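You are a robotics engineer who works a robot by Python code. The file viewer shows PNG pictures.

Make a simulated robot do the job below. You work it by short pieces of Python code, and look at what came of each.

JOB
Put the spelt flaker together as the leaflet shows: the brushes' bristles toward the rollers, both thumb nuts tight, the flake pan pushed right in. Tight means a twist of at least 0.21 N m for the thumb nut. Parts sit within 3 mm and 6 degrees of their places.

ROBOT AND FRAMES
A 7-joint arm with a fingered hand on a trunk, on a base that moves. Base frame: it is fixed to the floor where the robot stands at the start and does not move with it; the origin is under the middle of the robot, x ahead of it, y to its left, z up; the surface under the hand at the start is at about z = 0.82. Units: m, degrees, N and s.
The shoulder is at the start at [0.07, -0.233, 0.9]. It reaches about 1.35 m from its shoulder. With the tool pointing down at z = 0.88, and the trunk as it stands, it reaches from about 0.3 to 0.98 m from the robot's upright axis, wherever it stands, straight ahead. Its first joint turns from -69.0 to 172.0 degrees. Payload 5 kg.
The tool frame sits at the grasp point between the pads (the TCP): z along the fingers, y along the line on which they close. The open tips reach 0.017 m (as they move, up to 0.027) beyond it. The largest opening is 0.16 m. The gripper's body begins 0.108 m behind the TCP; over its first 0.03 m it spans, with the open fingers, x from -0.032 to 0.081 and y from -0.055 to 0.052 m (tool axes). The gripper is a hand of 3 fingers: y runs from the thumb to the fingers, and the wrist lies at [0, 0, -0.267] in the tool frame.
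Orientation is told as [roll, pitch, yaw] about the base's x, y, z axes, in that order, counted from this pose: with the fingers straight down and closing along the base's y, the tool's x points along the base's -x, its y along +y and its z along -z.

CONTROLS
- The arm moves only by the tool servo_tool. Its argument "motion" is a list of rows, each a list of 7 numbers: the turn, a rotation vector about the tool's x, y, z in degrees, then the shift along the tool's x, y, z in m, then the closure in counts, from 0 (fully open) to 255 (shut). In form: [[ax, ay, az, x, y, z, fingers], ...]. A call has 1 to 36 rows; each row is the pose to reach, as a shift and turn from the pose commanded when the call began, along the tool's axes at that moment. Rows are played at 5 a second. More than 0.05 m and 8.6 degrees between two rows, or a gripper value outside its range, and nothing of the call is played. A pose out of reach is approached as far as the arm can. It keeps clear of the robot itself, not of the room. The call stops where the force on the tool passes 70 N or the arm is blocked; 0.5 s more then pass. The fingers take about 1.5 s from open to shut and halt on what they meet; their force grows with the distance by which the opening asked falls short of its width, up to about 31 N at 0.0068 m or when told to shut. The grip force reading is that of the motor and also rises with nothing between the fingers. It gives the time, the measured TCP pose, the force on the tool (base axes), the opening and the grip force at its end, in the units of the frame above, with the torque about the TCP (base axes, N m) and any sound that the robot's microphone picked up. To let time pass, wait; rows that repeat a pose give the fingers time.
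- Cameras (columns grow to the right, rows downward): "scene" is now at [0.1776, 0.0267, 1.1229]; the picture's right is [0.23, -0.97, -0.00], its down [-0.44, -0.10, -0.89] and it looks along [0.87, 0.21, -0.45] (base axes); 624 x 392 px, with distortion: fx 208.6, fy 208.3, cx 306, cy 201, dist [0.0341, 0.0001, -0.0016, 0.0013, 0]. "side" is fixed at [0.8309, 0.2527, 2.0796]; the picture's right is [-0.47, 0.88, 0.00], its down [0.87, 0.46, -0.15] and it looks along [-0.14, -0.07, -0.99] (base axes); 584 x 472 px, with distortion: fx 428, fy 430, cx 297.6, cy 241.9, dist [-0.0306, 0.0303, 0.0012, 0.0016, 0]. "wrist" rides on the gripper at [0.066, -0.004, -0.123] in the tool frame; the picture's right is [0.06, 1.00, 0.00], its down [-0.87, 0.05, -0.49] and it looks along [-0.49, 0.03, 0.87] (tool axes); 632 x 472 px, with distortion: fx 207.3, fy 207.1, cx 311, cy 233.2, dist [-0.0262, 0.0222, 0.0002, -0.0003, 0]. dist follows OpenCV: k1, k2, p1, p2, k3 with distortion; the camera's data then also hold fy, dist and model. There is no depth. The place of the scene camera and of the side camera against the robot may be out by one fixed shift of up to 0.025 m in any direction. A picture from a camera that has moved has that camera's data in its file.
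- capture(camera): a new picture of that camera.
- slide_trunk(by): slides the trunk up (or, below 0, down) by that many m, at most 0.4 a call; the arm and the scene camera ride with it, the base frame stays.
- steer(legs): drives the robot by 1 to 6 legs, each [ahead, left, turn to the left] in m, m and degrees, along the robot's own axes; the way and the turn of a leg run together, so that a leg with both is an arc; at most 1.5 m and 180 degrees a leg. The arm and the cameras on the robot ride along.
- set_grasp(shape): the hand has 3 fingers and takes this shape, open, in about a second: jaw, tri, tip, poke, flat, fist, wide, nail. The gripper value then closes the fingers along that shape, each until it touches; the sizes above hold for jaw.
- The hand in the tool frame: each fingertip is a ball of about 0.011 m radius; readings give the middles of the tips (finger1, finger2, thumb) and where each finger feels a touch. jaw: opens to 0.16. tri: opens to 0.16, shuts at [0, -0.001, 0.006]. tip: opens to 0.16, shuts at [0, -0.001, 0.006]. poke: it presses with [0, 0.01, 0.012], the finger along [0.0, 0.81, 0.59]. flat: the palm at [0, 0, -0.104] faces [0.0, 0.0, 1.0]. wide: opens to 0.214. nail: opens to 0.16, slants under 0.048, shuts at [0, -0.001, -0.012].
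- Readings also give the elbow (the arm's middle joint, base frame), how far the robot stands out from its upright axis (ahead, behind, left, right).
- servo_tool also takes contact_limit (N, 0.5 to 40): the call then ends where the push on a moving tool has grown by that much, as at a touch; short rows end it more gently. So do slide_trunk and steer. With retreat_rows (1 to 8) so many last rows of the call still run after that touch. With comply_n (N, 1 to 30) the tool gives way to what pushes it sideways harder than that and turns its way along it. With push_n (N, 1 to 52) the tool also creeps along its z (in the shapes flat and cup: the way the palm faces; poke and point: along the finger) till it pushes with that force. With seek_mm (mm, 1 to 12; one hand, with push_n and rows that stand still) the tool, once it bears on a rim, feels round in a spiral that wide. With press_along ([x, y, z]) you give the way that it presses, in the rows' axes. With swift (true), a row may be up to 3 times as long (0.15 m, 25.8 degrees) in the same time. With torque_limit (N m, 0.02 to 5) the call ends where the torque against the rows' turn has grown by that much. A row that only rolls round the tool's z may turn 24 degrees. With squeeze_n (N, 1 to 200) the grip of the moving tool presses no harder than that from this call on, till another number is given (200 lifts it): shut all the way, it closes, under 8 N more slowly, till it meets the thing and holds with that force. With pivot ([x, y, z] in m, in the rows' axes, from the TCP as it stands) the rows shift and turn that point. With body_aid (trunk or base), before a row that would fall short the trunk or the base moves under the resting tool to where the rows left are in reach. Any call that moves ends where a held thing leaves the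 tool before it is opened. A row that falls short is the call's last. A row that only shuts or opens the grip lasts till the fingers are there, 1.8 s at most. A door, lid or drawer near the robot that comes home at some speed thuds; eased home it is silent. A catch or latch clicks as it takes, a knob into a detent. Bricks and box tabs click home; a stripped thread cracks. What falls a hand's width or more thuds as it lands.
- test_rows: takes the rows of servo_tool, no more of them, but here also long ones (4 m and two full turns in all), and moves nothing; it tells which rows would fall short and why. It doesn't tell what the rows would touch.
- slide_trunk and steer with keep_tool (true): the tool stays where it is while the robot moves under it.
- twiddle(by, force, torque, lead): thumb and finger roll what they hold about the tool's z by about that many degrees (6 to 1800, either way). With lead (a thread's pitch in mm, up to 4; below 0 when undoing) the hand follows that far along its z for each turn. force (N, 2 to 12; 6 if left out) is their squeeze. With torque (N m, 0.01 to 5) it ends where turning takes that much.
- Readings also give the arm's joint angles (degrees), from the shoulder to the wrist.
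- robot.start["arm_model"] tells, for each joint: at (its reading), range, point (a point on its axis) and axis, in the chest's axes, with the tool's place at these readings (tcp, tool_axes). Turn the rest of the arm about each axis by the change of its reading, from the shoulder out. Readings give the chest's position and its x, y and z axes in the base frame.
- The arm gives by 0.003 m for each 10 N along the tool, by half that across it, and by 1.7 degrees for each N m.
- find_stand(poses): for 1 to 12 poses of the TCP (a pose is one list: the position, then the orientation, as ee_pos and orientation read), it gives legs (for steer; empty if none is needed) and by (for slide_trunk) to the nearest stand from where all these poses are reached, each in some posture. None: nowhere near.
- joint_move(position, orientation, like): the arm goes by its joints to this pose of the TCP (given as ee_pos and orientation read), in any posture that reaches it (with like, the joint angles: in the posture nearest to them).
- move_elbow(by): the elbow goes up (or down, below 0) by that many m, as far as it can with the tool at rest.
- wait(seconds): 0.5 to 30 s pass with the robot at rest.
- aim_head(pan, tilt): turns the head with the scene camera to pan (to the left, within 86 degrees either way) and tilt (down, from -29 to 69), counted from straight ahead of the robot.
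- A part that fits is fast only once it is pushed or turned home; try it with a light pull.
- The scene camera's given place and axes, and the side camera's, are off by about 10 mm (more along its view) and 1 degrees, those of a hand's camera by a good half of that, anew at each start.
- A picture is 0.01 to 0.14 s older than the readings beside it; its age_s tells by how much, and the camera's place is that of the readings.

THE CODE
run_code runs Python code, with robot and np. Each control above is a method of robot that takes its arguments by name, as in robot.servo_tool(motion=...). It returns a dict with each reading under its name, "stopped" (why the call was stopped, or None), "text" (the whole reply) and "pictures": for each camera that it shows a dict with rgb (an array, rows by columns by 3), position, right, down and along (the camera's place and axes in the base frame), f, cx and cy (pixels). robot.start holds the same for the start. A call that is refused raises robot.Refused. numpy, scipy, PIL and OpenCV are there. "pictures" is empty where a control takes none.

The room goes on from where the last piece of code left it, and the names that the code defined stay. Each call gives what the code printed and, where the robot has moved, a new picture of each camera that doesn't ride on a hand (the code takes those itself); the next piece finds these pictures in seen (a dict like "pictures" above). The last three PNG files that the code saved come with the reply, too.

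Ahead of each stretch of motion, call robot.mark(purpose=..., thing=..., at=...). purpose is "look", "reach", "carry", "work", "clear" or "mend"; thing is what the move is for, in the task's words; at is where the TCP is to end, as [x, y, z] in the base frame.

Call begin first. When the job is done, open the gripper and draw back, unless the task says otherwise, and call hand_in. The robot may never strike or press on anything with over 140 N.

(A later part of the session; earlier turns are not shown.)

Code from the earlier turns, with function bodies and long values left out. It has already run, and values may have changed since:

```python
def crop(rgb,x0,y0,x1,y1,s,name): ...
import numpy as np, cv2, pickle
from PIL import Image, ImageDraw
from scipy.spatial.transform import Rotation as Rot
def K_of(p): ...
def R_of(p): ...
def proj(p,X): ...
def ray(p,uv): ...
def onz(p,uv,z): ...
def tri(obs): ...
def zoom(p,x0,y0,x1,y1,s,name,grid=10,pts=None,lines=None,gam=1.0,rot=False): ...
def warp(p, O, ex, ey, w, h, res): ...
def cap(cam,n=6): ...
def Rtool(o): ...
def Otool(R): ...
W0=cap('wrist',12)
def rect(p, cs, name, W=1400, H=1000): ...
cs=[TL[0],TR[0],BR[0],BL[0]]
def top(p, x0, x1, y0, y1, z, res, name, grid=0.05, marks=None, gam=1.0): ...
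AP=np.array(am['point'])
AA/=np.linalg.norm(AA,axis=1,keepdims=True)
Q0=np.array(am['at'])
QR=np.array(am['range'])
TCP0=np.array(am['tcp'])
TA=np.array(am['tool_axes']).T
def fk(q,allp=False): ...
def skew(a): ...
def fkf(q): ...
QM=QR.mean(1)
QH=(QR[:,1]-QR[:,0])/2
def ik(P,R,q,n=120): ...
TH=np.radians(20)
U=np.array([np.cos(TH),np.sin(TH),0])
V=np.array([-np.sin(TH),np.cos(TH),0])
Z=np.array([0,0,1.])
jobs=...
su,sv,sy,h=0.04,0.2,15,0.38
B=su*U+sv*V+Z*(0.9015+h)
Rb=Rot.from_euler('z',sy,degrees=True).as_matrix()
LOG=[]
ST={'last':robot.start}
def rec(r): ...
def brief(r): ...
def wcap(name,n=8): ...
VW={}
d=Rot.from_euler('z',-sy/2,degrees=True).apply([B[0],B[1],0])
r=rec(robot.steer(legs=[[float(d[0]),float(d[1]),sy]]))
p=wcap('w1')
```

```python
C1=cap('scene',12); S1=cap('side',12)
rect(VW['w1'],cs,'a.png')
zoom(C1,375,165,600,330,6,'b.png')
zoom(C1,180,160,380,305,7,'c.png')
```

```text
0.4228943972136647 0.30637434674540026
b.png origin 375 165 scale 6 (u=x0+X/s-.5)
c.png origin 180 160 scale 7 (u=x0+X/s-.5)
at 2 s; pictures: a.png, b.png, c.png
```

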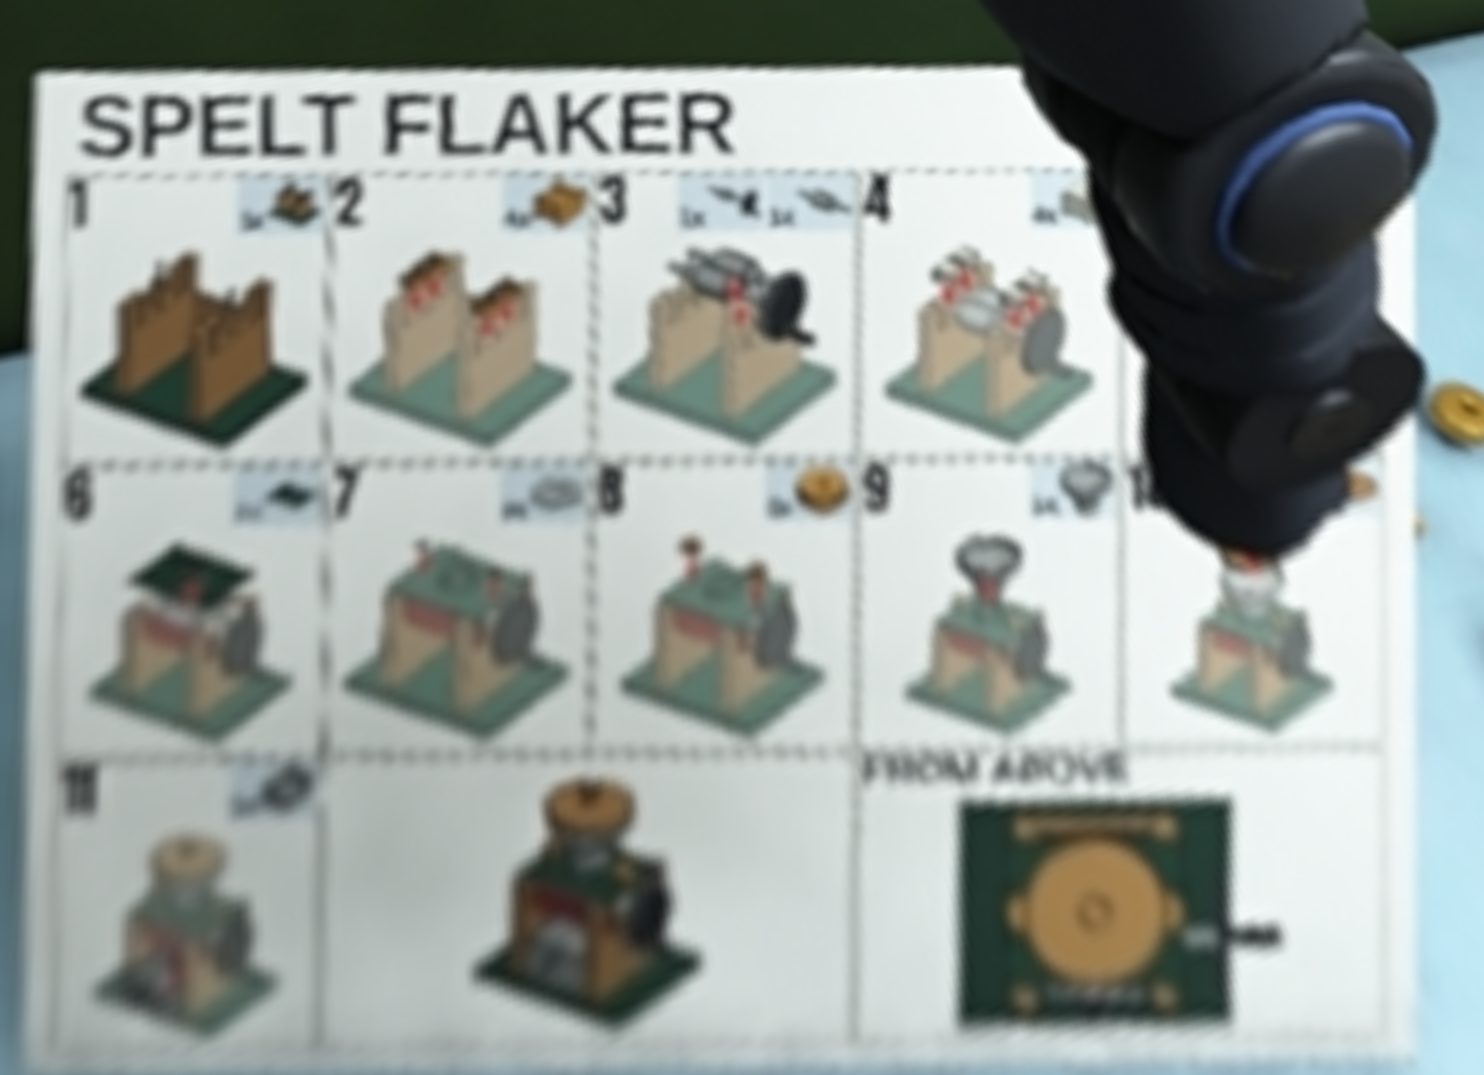

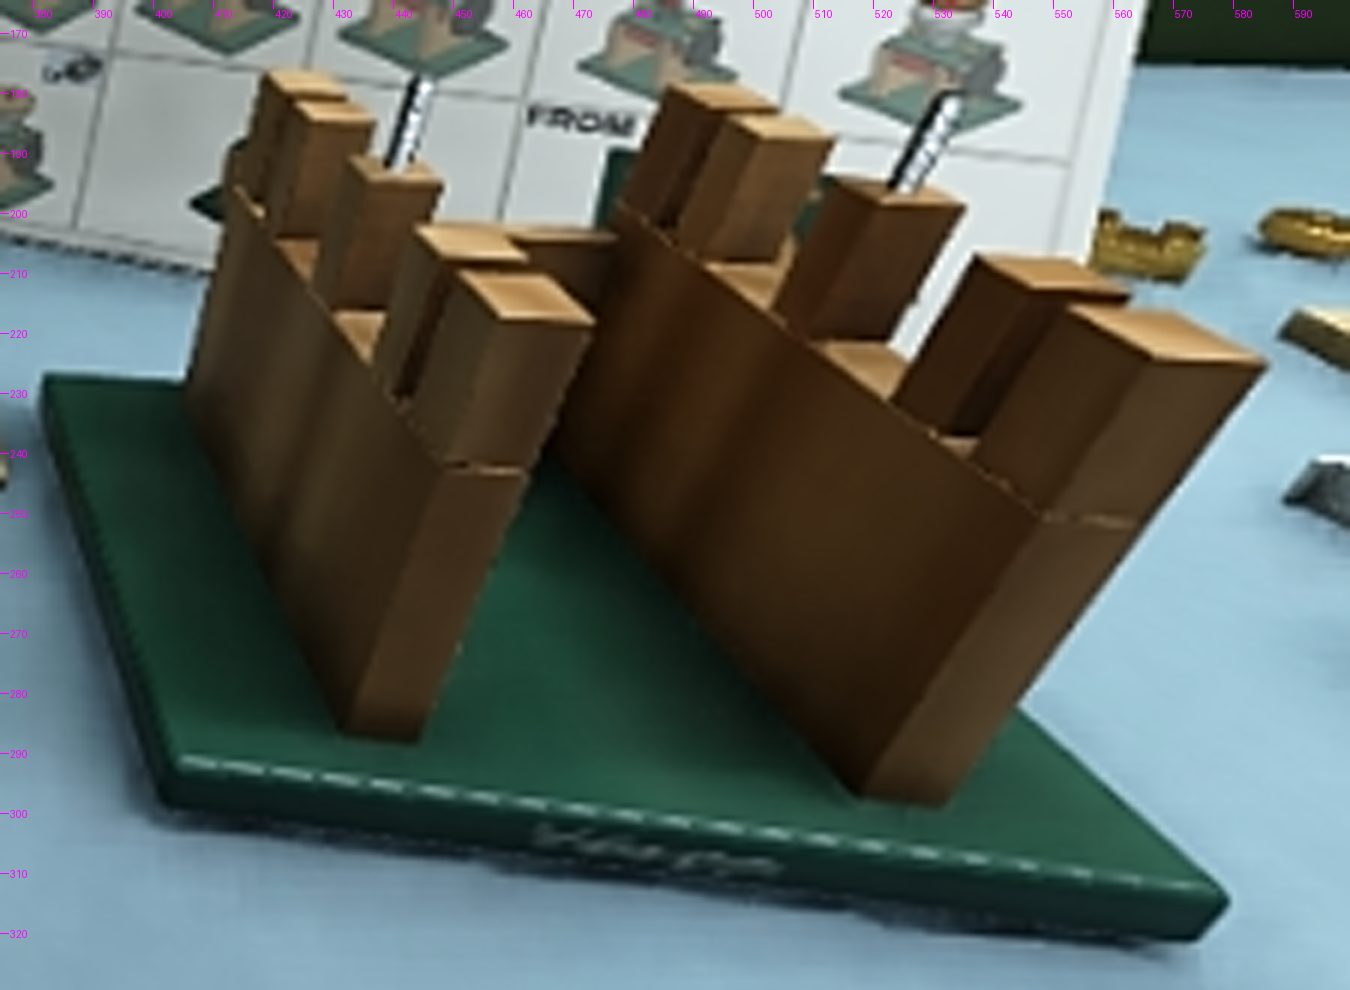

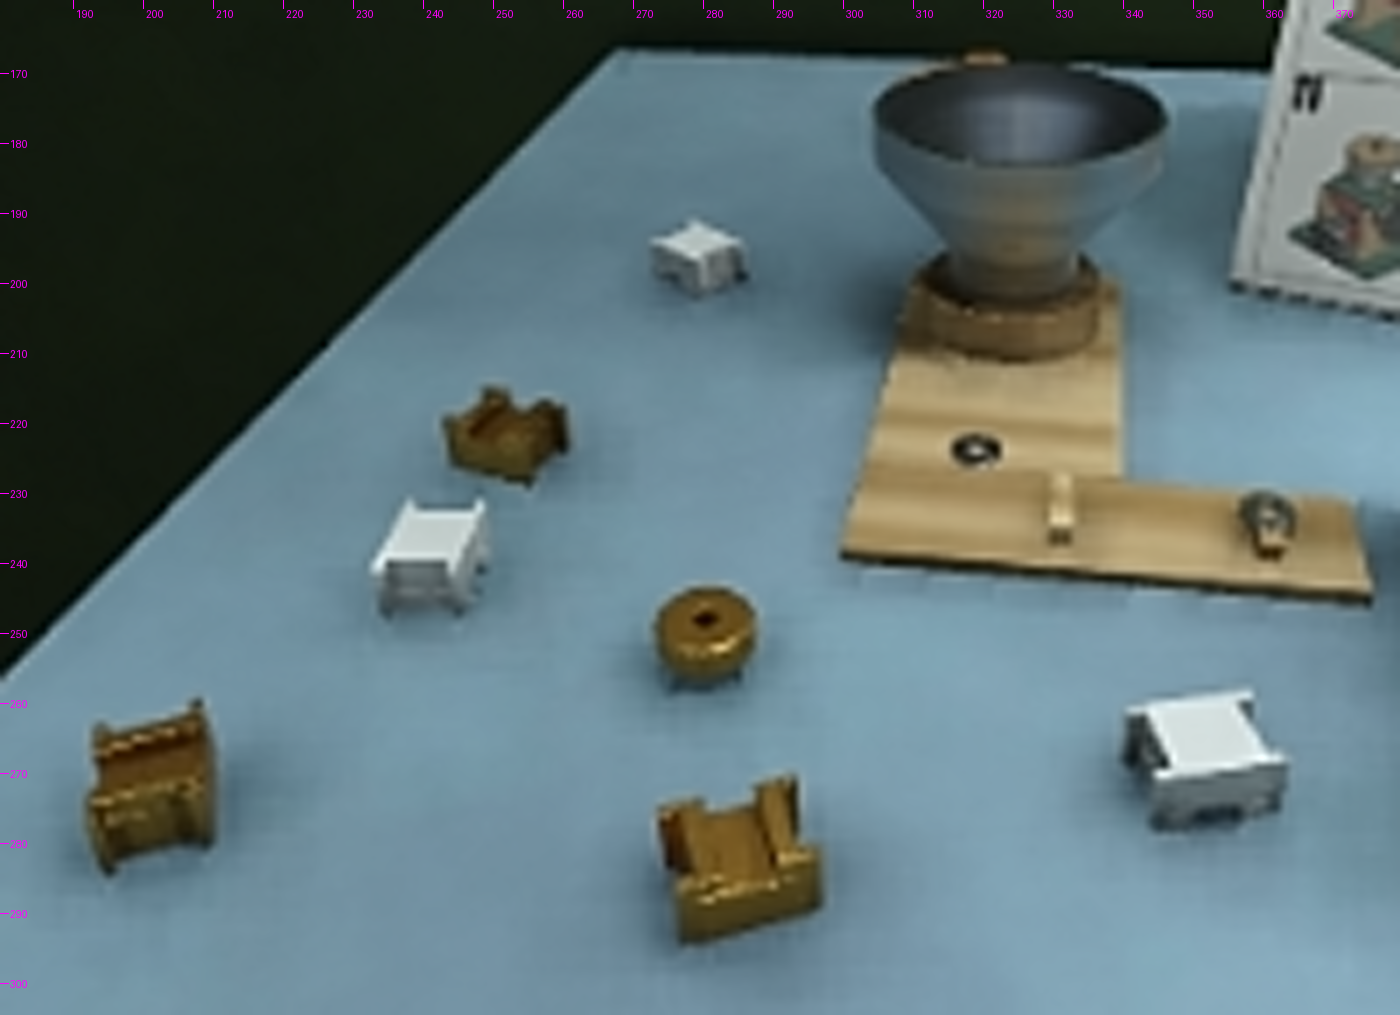

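```python
robot.mark(purpose='reach',thing='first brass bearing',at=[0.335,0.43,0.84])
r=rec(robot.slide_trunk(by=0.22,keep_tool=True)); print(r['text'])
r=rec(robot.set_grasp(shape='tri')); print(r['text'])
p=wcap('w2'); zoom(p,0,0,632,472,2,'a.png',grid=50)
```

```text
time_s: 5.8
ee_pos: [0.6635, 0.2341, 1.1539]
orientation: [0.1, 0.1, 14.9]
ft_force: [0.0, -0.2, 0.1]
moment: [-0.01, -0.02, -0.01]
opening: 0.16
grip_force: 0.0
shape: jaw
fingertips: [[0.0155, 0.0904, 0.0065], [-0.0151, 0.09, 0.0063], [0.0006, -0.0923, 0.0052]]
joint angles: [150.4, 25.3, -128.9, 106.2, -68.9, 48.3, 71.1]
elbow: [0.4181, -0.1405, 1.5593]
trunk travel left (down, up): [-0.51, 0.43]
robot x, y, heading: [-0.0268, 0.202, 14.8]
stands out: [0.742, 0.28, 0.28, 0.546]
chest position: [-0.0252, 0.1955, 1.1187]
chest axes: [[0.9664, 0.2571, -0.0037], [-0.257, 0.9664, 0.0031], [0.0043, -0.0021, 1.0]]
head pan, tilt: [13.3, 26.7]
time_s: 6.7
ee_pos: [0.6635, 0.2341, 1.1544]
orientation: [0.1, 0.1, 14.9]
ft_force: [0.7, -0.2, -0.7]
moment: [0.02, -0.02, -0.03]
opening: 0.16
grip_force: 0.1
shape: tri
fingertips: [[0.0155, 0.0904, 0.0065], [-0.0151, 0.09, 0.0063], [0.0006, -0.0923, 0.0052]]
joint angles: [150.4, 25.3, -128.9, 106.2, -68.9, 48.4, 71.1]
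elbow: [0.4206, -0.1417, 1.5603]
trunk travel left (down, up): [-0.51, 0.43]
robot x, y, heading: [-0.0268, 0.202, 14.8]
stands out: [0.742, 0.28, 0.28, 0.546]
chest position: [-0.0251, 0.1955, 1.1187]
chest axes: [[0.9664, 0.2571, -0.0037], [-0.257, 0.9664, 0.0032], [0.0044, -0.0021, 1.0]]
head pan, tilt: [13.3, 26.7]
a.png origin 0 0 scale 2 (u=x0+X/s-.5)
at 7 s; pictures: scene, side, a.png
```

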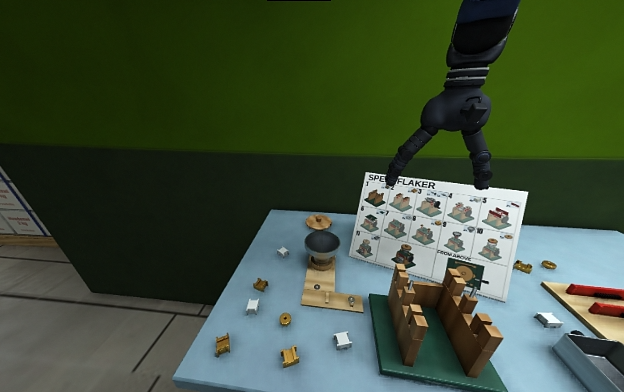

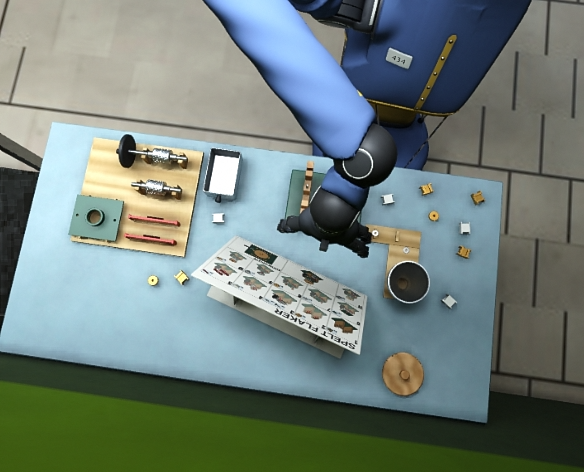

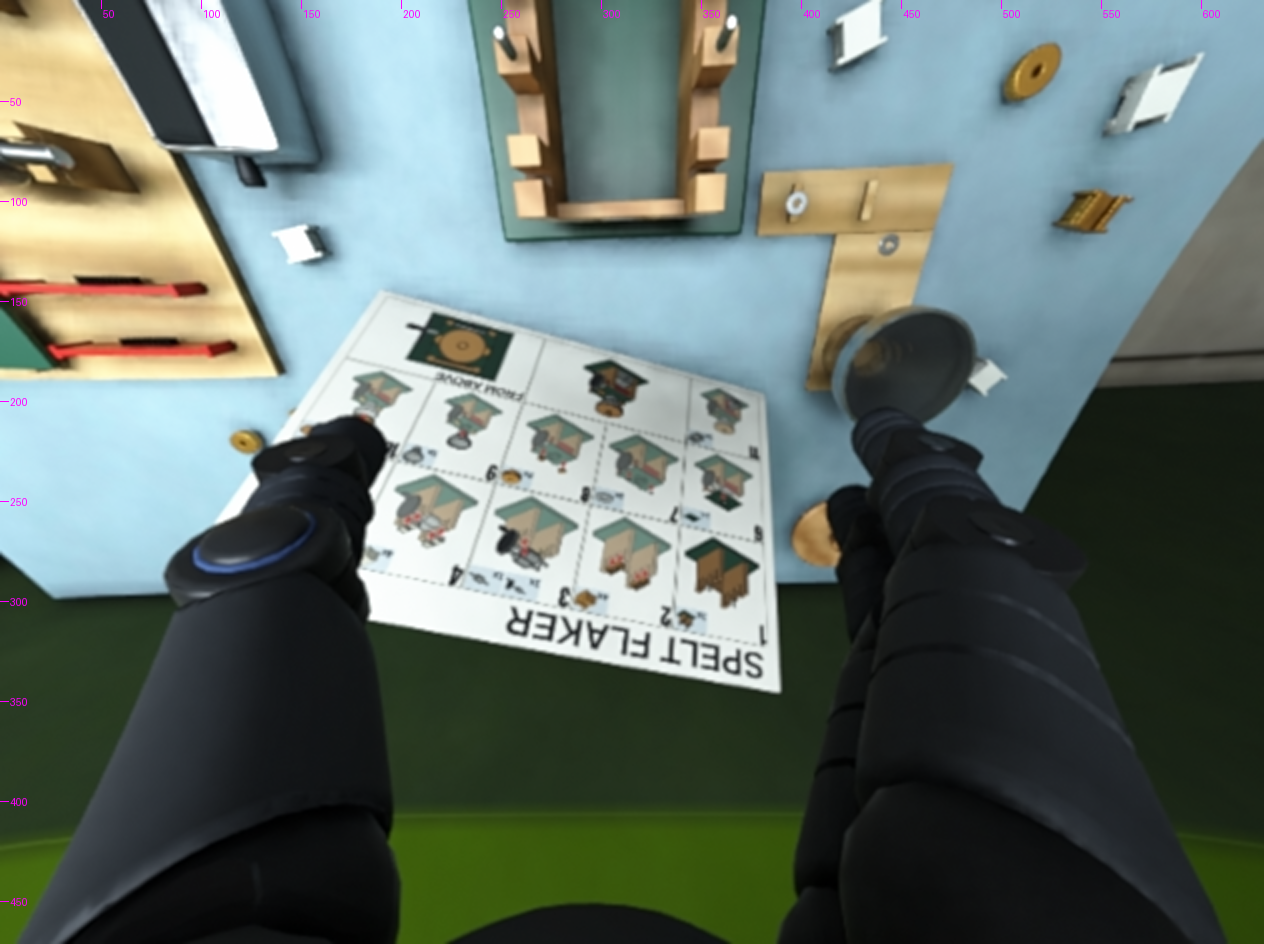

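```python
lib2=r'''
from scipy.spatial.transform import Slerp
def cnt(op): return float(np.clip(255*(1-op/0.16),0,255))
def cur():
    r=ST['last']; return np.array(r['ee_pos'],float),Rtool(r['orientation'])
def asR(o):
    o=np.array(o,float)
    if o.shape==(3,3): return o
    if o.shape==(): return Rtool([0,0,float(o)])
    return Rtool(o)
def plan(wps,v=0.04,w=7.5,rad=0.04,acc=3,dec=3,g0=None,start=None,endv=0.0):
    """wps: (pos, ori, closure or None). Returns absolute poses, one per row."""
    p0,Rc=start if start is not None else cur()
    g=ST['g'] if g0 is None else g0
    P=[p0];Rs=[Rc];G=[g]
    for wp in wps:
        P.append(np.array(wp[0],float)); Rs.append(Rs[-1] if wp[1] is None else asR(wp[1])); G.append(G[-1] if len(wp)<3 or wp[2] is None else wp[2])
    n=len(P)-1; P=np.array(P); G=np.array(G,float)
    L=np.linalg.norm(np.diff(P,axis=0),axis=1)
    ts=np.linspace(0,n,n*200+1)
    X=np.stack([np.interp(ts,np.arange(n+1),P[:,k]) for k in range(3)],1)
    for i in range(1,n):
        if L[i-1]<1e-6 or L[i]<1e-6: continue
        rr=min(rad,0.5*L[i-1],0.5*L[i])
        if rr<=0: continue
        a=i-rr/L[i-1]; b=i+rr/L[i]
        A=P[i]+(P[i-1]-P[i])*rr/L[i-1]; Bq=P[i]+(P[i+1]-P[i])*rr/L[i]
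        m=(ts>a)&(ts<b); s=np.where(ts[m]<i,0.5*(ts[m]-a)/(i-a),0.5+0.5*(ts[m]-i)/(b-i))[:,None]
        X[m]=(1-s)**2*A+2*s*(1-s)*P[i]+s*s*Bq
    sl=Slerp(np.arange(n+1),Rot.from_matrix(Rs)); RR=sl(ts)
    dp=np.linalg.norm(np.diff(X,axis=0),axis=1); dr=np.degrees((RR[:-1].inv()*RR[1:]).magnitude())
    Gs=np.interp(ts,np.arange(n+1),G)
    ds=np.maximum(np.maximum(dp/v,dr/w),np.abs(np.diff(Gs))/40.)+1e-9; S=np.r_[0,np.cumsum(ds)]
    N=1
    while True:
        k=np.arange(1,N+1); sp=np.minimum(1,np.minimum(k/max(acc,1),(N+1-k)/max(dec,1)))
        if sp.sum()>=S[-1]: break
        N+=1
    s=np.cumsum(sp)/sp.sum()*S[-1]; t=np.clip(np.interp(s,S,ts),0,n)
    return [(np.array([np.interp(tt,ts,X[:,k]) for k in range(3)]),sl(tt).as_matrix(),float(np.interp(tt,ts,Gs))) for tt in t]
def torows(poses,start=None):
    p0,Rc=start if start is not None else cur()
    return [[float(x) for x in np.r_[np.degrees(Rot.from_matrix(Rc.T@R).as_rotvec()),Rc.T@(p-p0),np.clip(g,0,255)]] for p,R,g in poses]
def go(wps,test=True,hold=0,v=0.04,w=7.5,rad=0.04,acc=3,dec=3,quiet=False,**kw):
    poses=plan(wps,v,w,rad,acc,dec); poses+= [poses[-1]]*hold
    r=None
    while poses:
        nn=len(poses); k=nn if nn<=36 else int(np.ceil(nn/np.ceil(nn/36)))
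        ch=poses[:k]; poses=poses[k:]
        rows=torows(ch)
        if test:
            t=robot.test_rows(motion=rows)
            if not okrows(t): print('TEST:',t['text']); return None
        r=rec(robot.servo_tool(motion=rows,**kw)); ST['g']=ch[-1][2]
        if r['stopped']: break
    if not quiet: brief(r); extra(r)
    return r
STD=('time_s','ee_pos','orientation','ft_force','moment','opening','grip_force','shape','elbow','trunk travel','robot x','stands out','chest','head pan')
def extra(r):
    for l in r['text'].split('\n'):
        if not l.startswith(STD): print('   ',l)
'''
open('lib2.py','w').write(lib2); exec(lib2)
ST['g']=0
C2=cap('scene',12)
rows=torows(plan([([0.56,0.20,1.065],20,cnt(0.12))]))
t=robot.test_rows(motion=rows); print(t, len(rows))
```

```text
{'stopped': None, 'text': 'every row is in reach\nfingertips at the last pose, as now bent (base frame): [[0.513, 0.281, 1.06], [0.541, 0.291, 1.06], [0.59, 0.115, 1.061]]', 'every row is in reach': '', 'fingertips at the last pose, as now bent (base frame)': [[0.513, 0.281, 1.06], [0.541, 0.291, 1.06], [0.59, 0.115, 1.061]], 'pictures': {}} 6
at 7 s; pictures: scene, side
```

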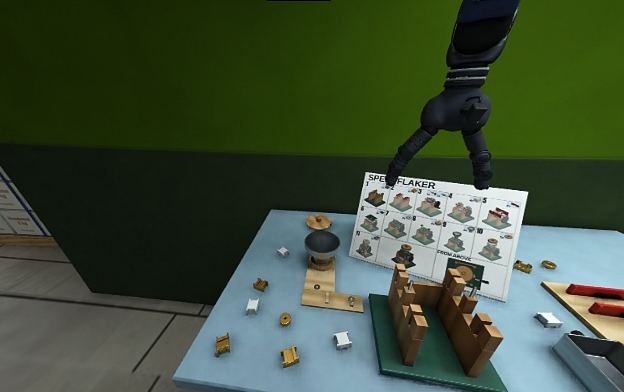

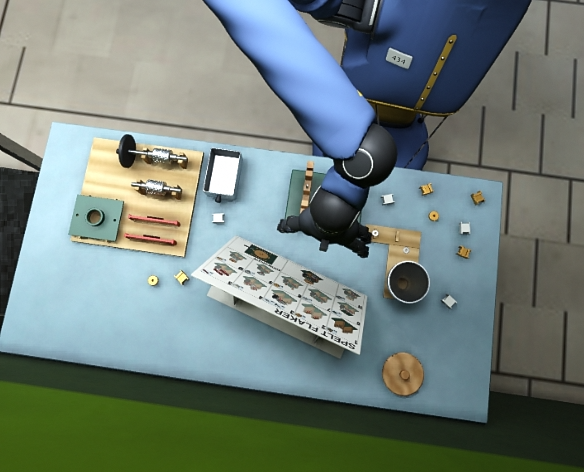

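```python
def okrows(t): return 'every row is in reach' in t['text']
robot.mark(purpose='reach',thing='first brass bearing',at=[0.335,0.43,0.84])
r=go([([0.55,0.205,1.06],20,cnt(0.12))])
p=wcap('w3'); zoom(p,0,0,632,472,2,'a.png',grid=50); zoom(p,170,0,450,260,5,'b.png')
```

```text
t 9.0 pos [0.5494, 0.207, 1.0628] ori [-0.2, -0.1, 20.1] F [-0.6, 0.8, 0.6] M [0.0, 0.03, 0.02] open 0.1185 grip 0.0 stop: None
    fingertips: [[0.0146, 0.0696, 0.005], [-0.0149, 0.0698, 0.0056], [-0.0003, -0.0726, 0.0053]]
    joint angles: [148.0, 33.1, -122.0, 126.7, -64.8, 39.3, 83.4]
    joints allow a turn about the tool's z of: [90.0, -260.0]
a.png origin 0 0 scale 2 (u=x0+X/s-.5)
b.png origin 170 0 scale 5 (u=x0+X/s-.5)
at 9 s; pictures: scene, side, a.png, b.png
```

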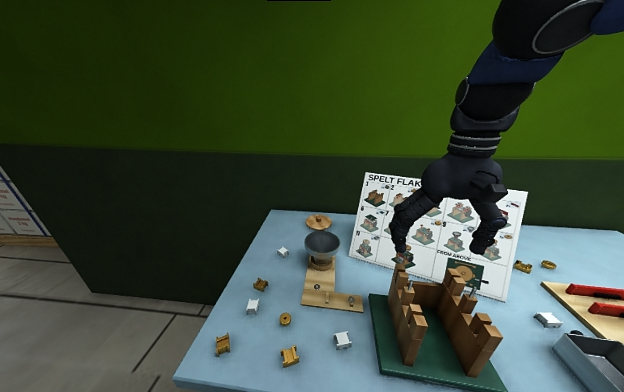

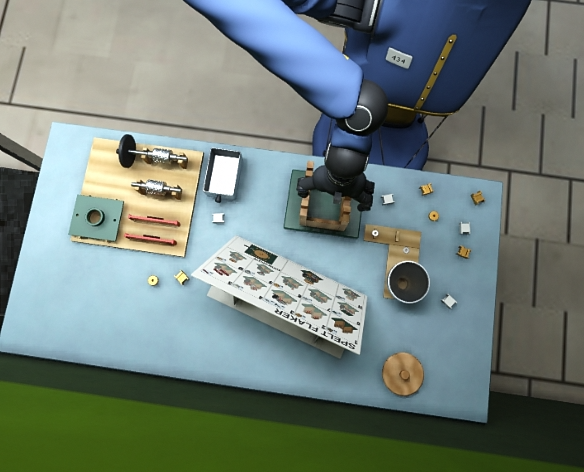

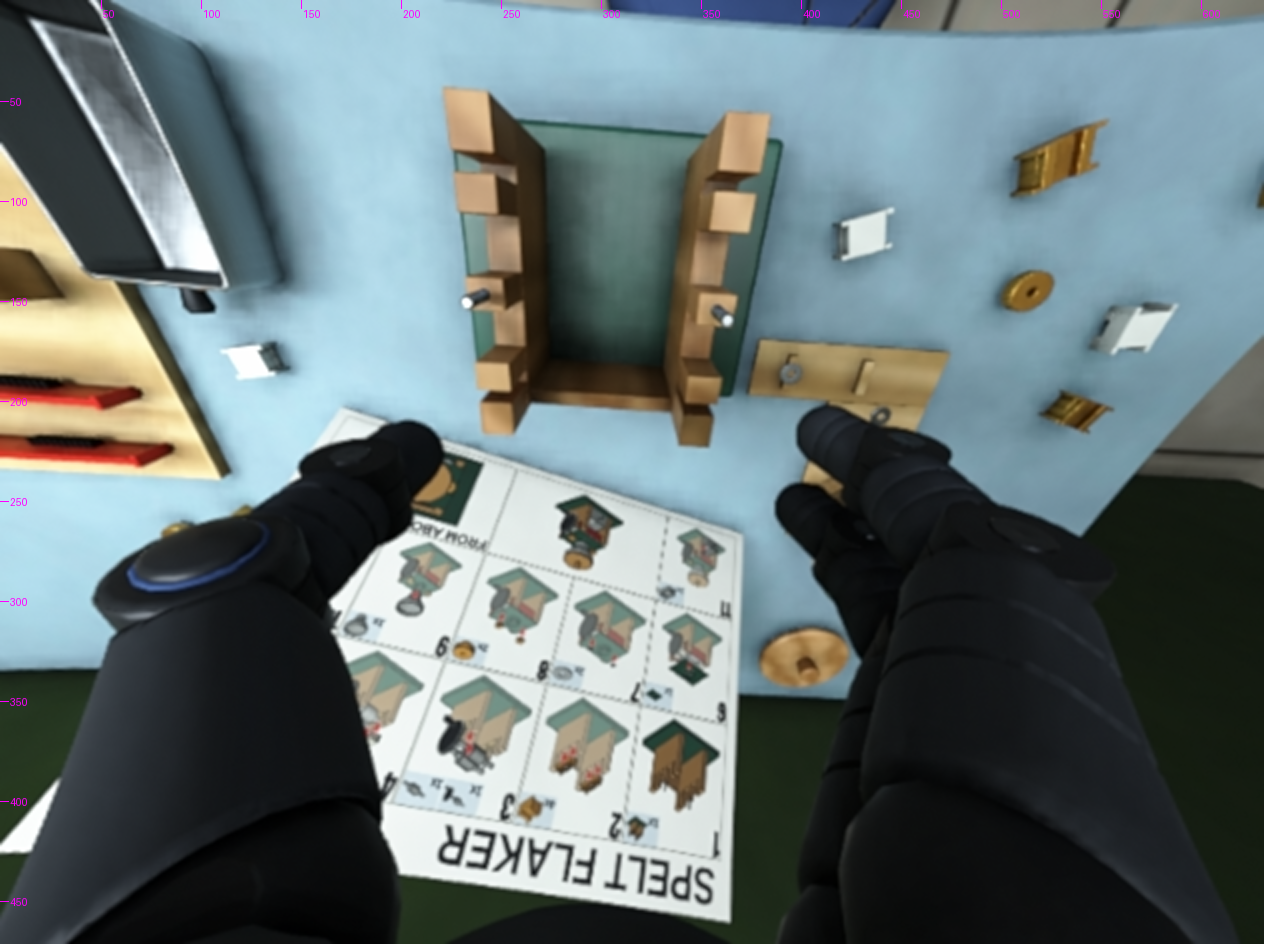

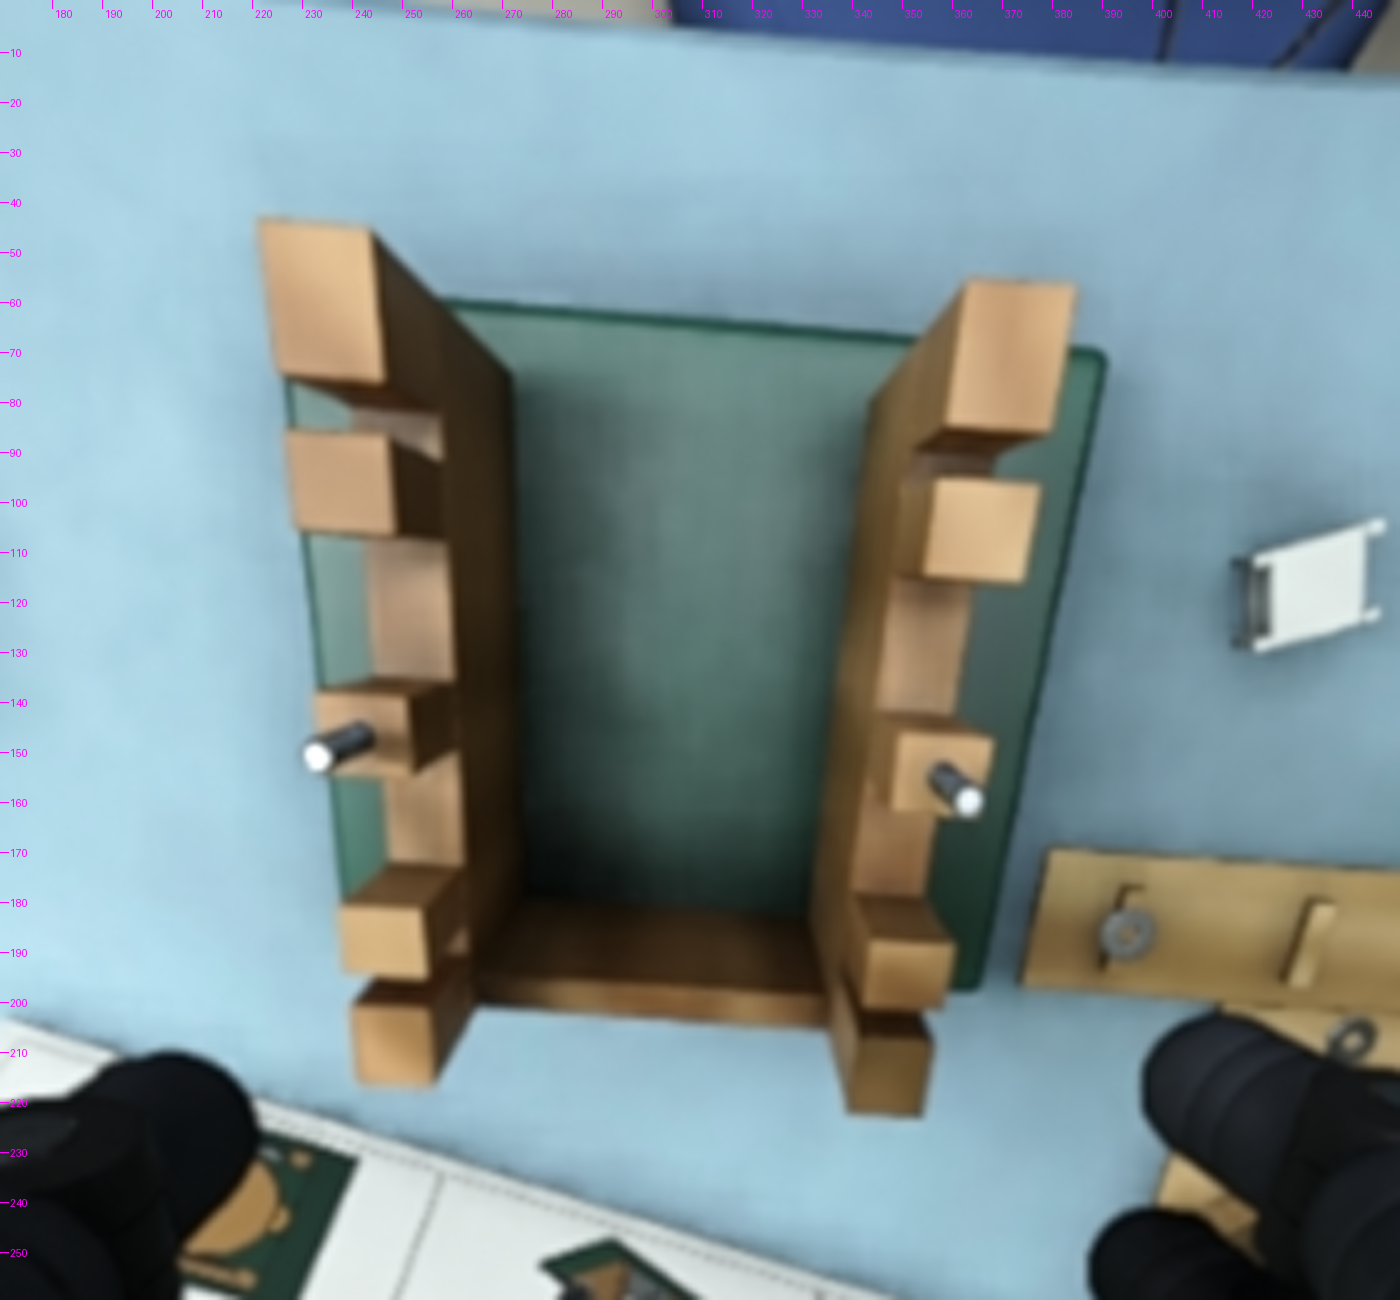

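```python
ims=[top(p,0.25,0.50,0.30,0.66,0.836,0.0005,None,grid=0.02) for p in (VW['w3'],S1,C1,C2)]
W_,H_=ims[0].size; im=Image.new('RGB',(2*W_,2*H_))
for i,q in enumerate(ims): im.paste(q,((i%2)*W_,(i//2)*H_))
im.save('a.png')
zoom(VW['w3'],400,40,632,230,6,'b.png')
```

```text
b.png origin 400 40 scale 6 (u=x0+X/s-.5)
at 9 s; pictures: a.png, b.png
```

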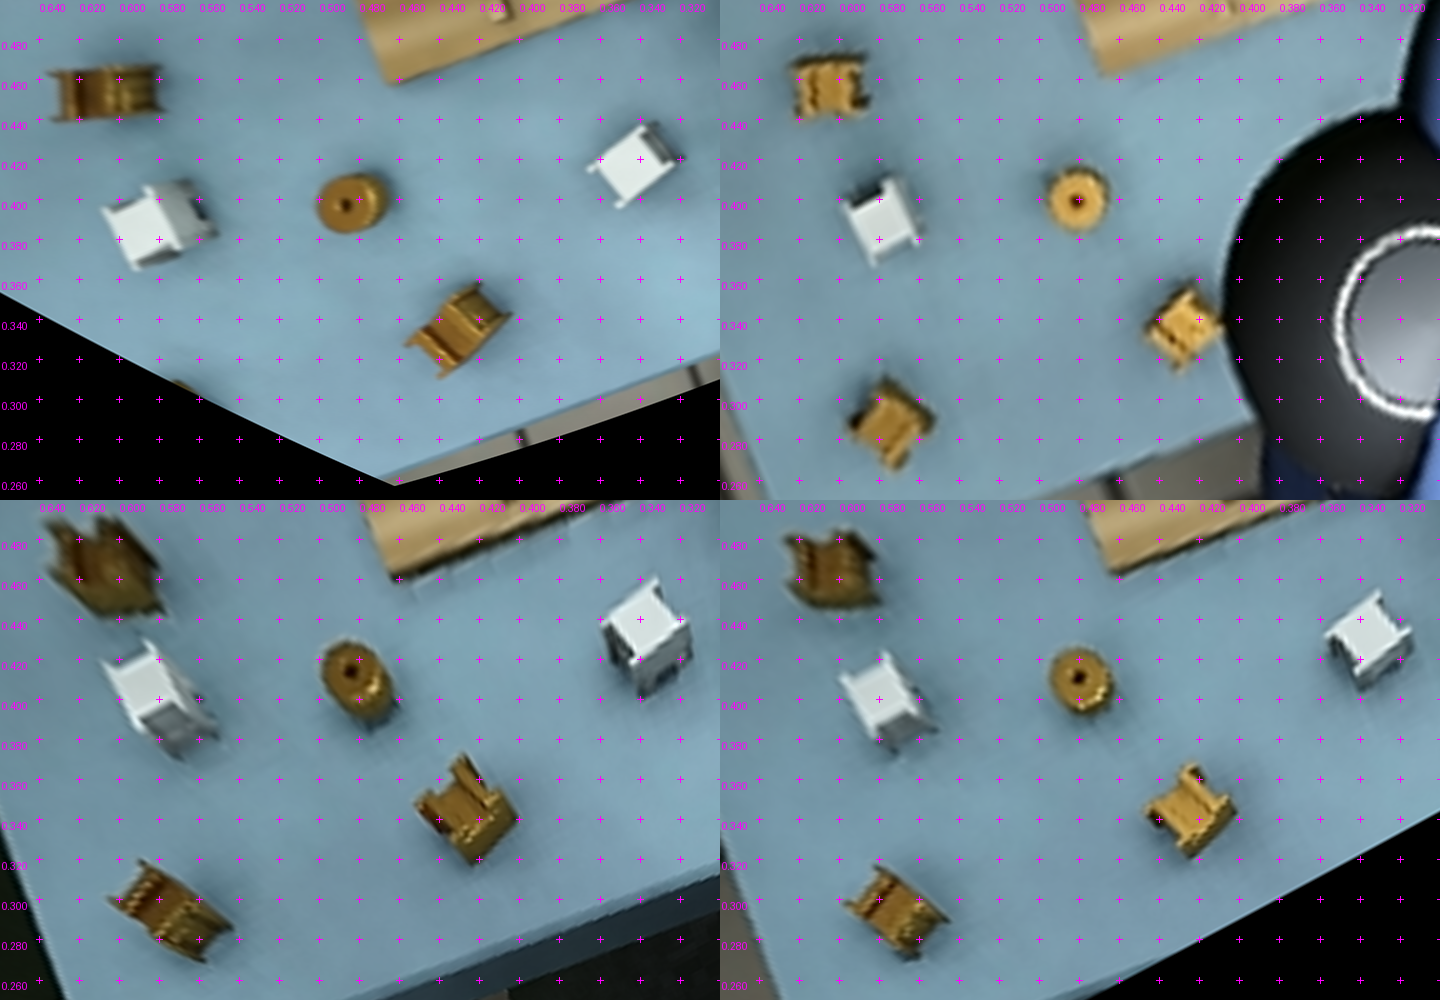

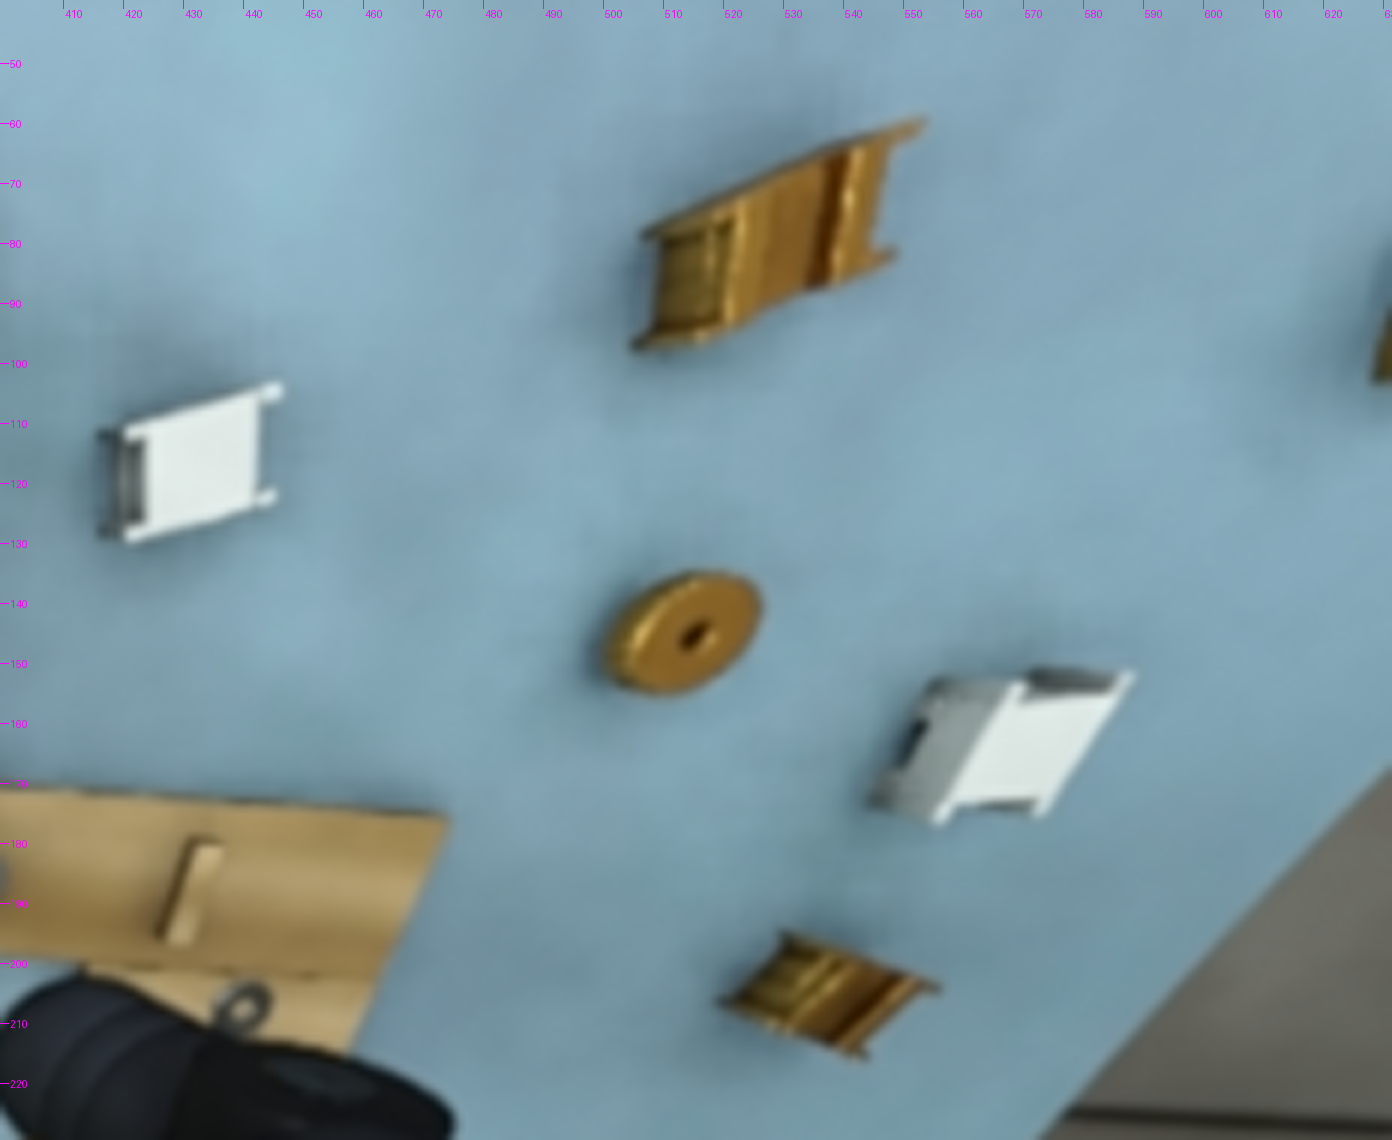

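```python
r=go([([0.42,0.33,1.04],80,cnt(0.09))])
p=wcap('w4'); zoom(p,0,0,632,472,2,'a.png',grid=50)
r=go([([0.36,0.405,0.99],110,cnt(0.07)),([0.337,0.43,0.90],132,cnt(0.06))])
p=wcap('w5'); zoom(p,0,0,632,472,2,'b.png',grid=50); zoom(p,240,90,400,280,7,'c.png')
```

```text
t 11.5 pos [0.4186, 0.329, 1.0405] ori [0.0, 0.1, 79.9] F [0.7, 0.5, -1.0] M [-0.02, 0.0, 0.02] open 0.0897 grip 0.1 stop: None
    fingertips: [[0.0146, 0.0552, 0.0074], [-0.0147, 0.0553, 0.0067], [-0.0004, -0.0575, 0.0046]]
    joint angles: [146.0, 20.5, -110.9, 132.4, -53.5, 38.4, 49.8]
    joints allow a turn about the tool's z of: [120.0, -220.0]
a.png origin 0 0 scale 2 (u=x0+X/s-.5)
t 13.7 pos [0.3354, 0.4304, 0.9001] ori [-0.2, -0.3, 132.0] F [0.2, 0.0, -0.4] M [0.01, 0.0, -0.01] open 0.0598 grip 0.0 stop: None
    fingertips: [[0.0149, 0.0409, 0.0062], [-0.0156, 0.042, 0.0067], [0.0007, -0.0414, 0.0053]]
    joint angles: [136.8, 2.0, -111.1, 132.8, -44.4, 22.2, 14.1]
    joints allow a turn about the tool's z of: [160.0, -190.0]
b.png origin 0 0 scale 2 (u=x0+X/s-.5)
c.png origin 240 90 scale 7 (u=x0+X/s-.5)
at 14 s; pictures: scene, side, a.png, b.png, c.png
```

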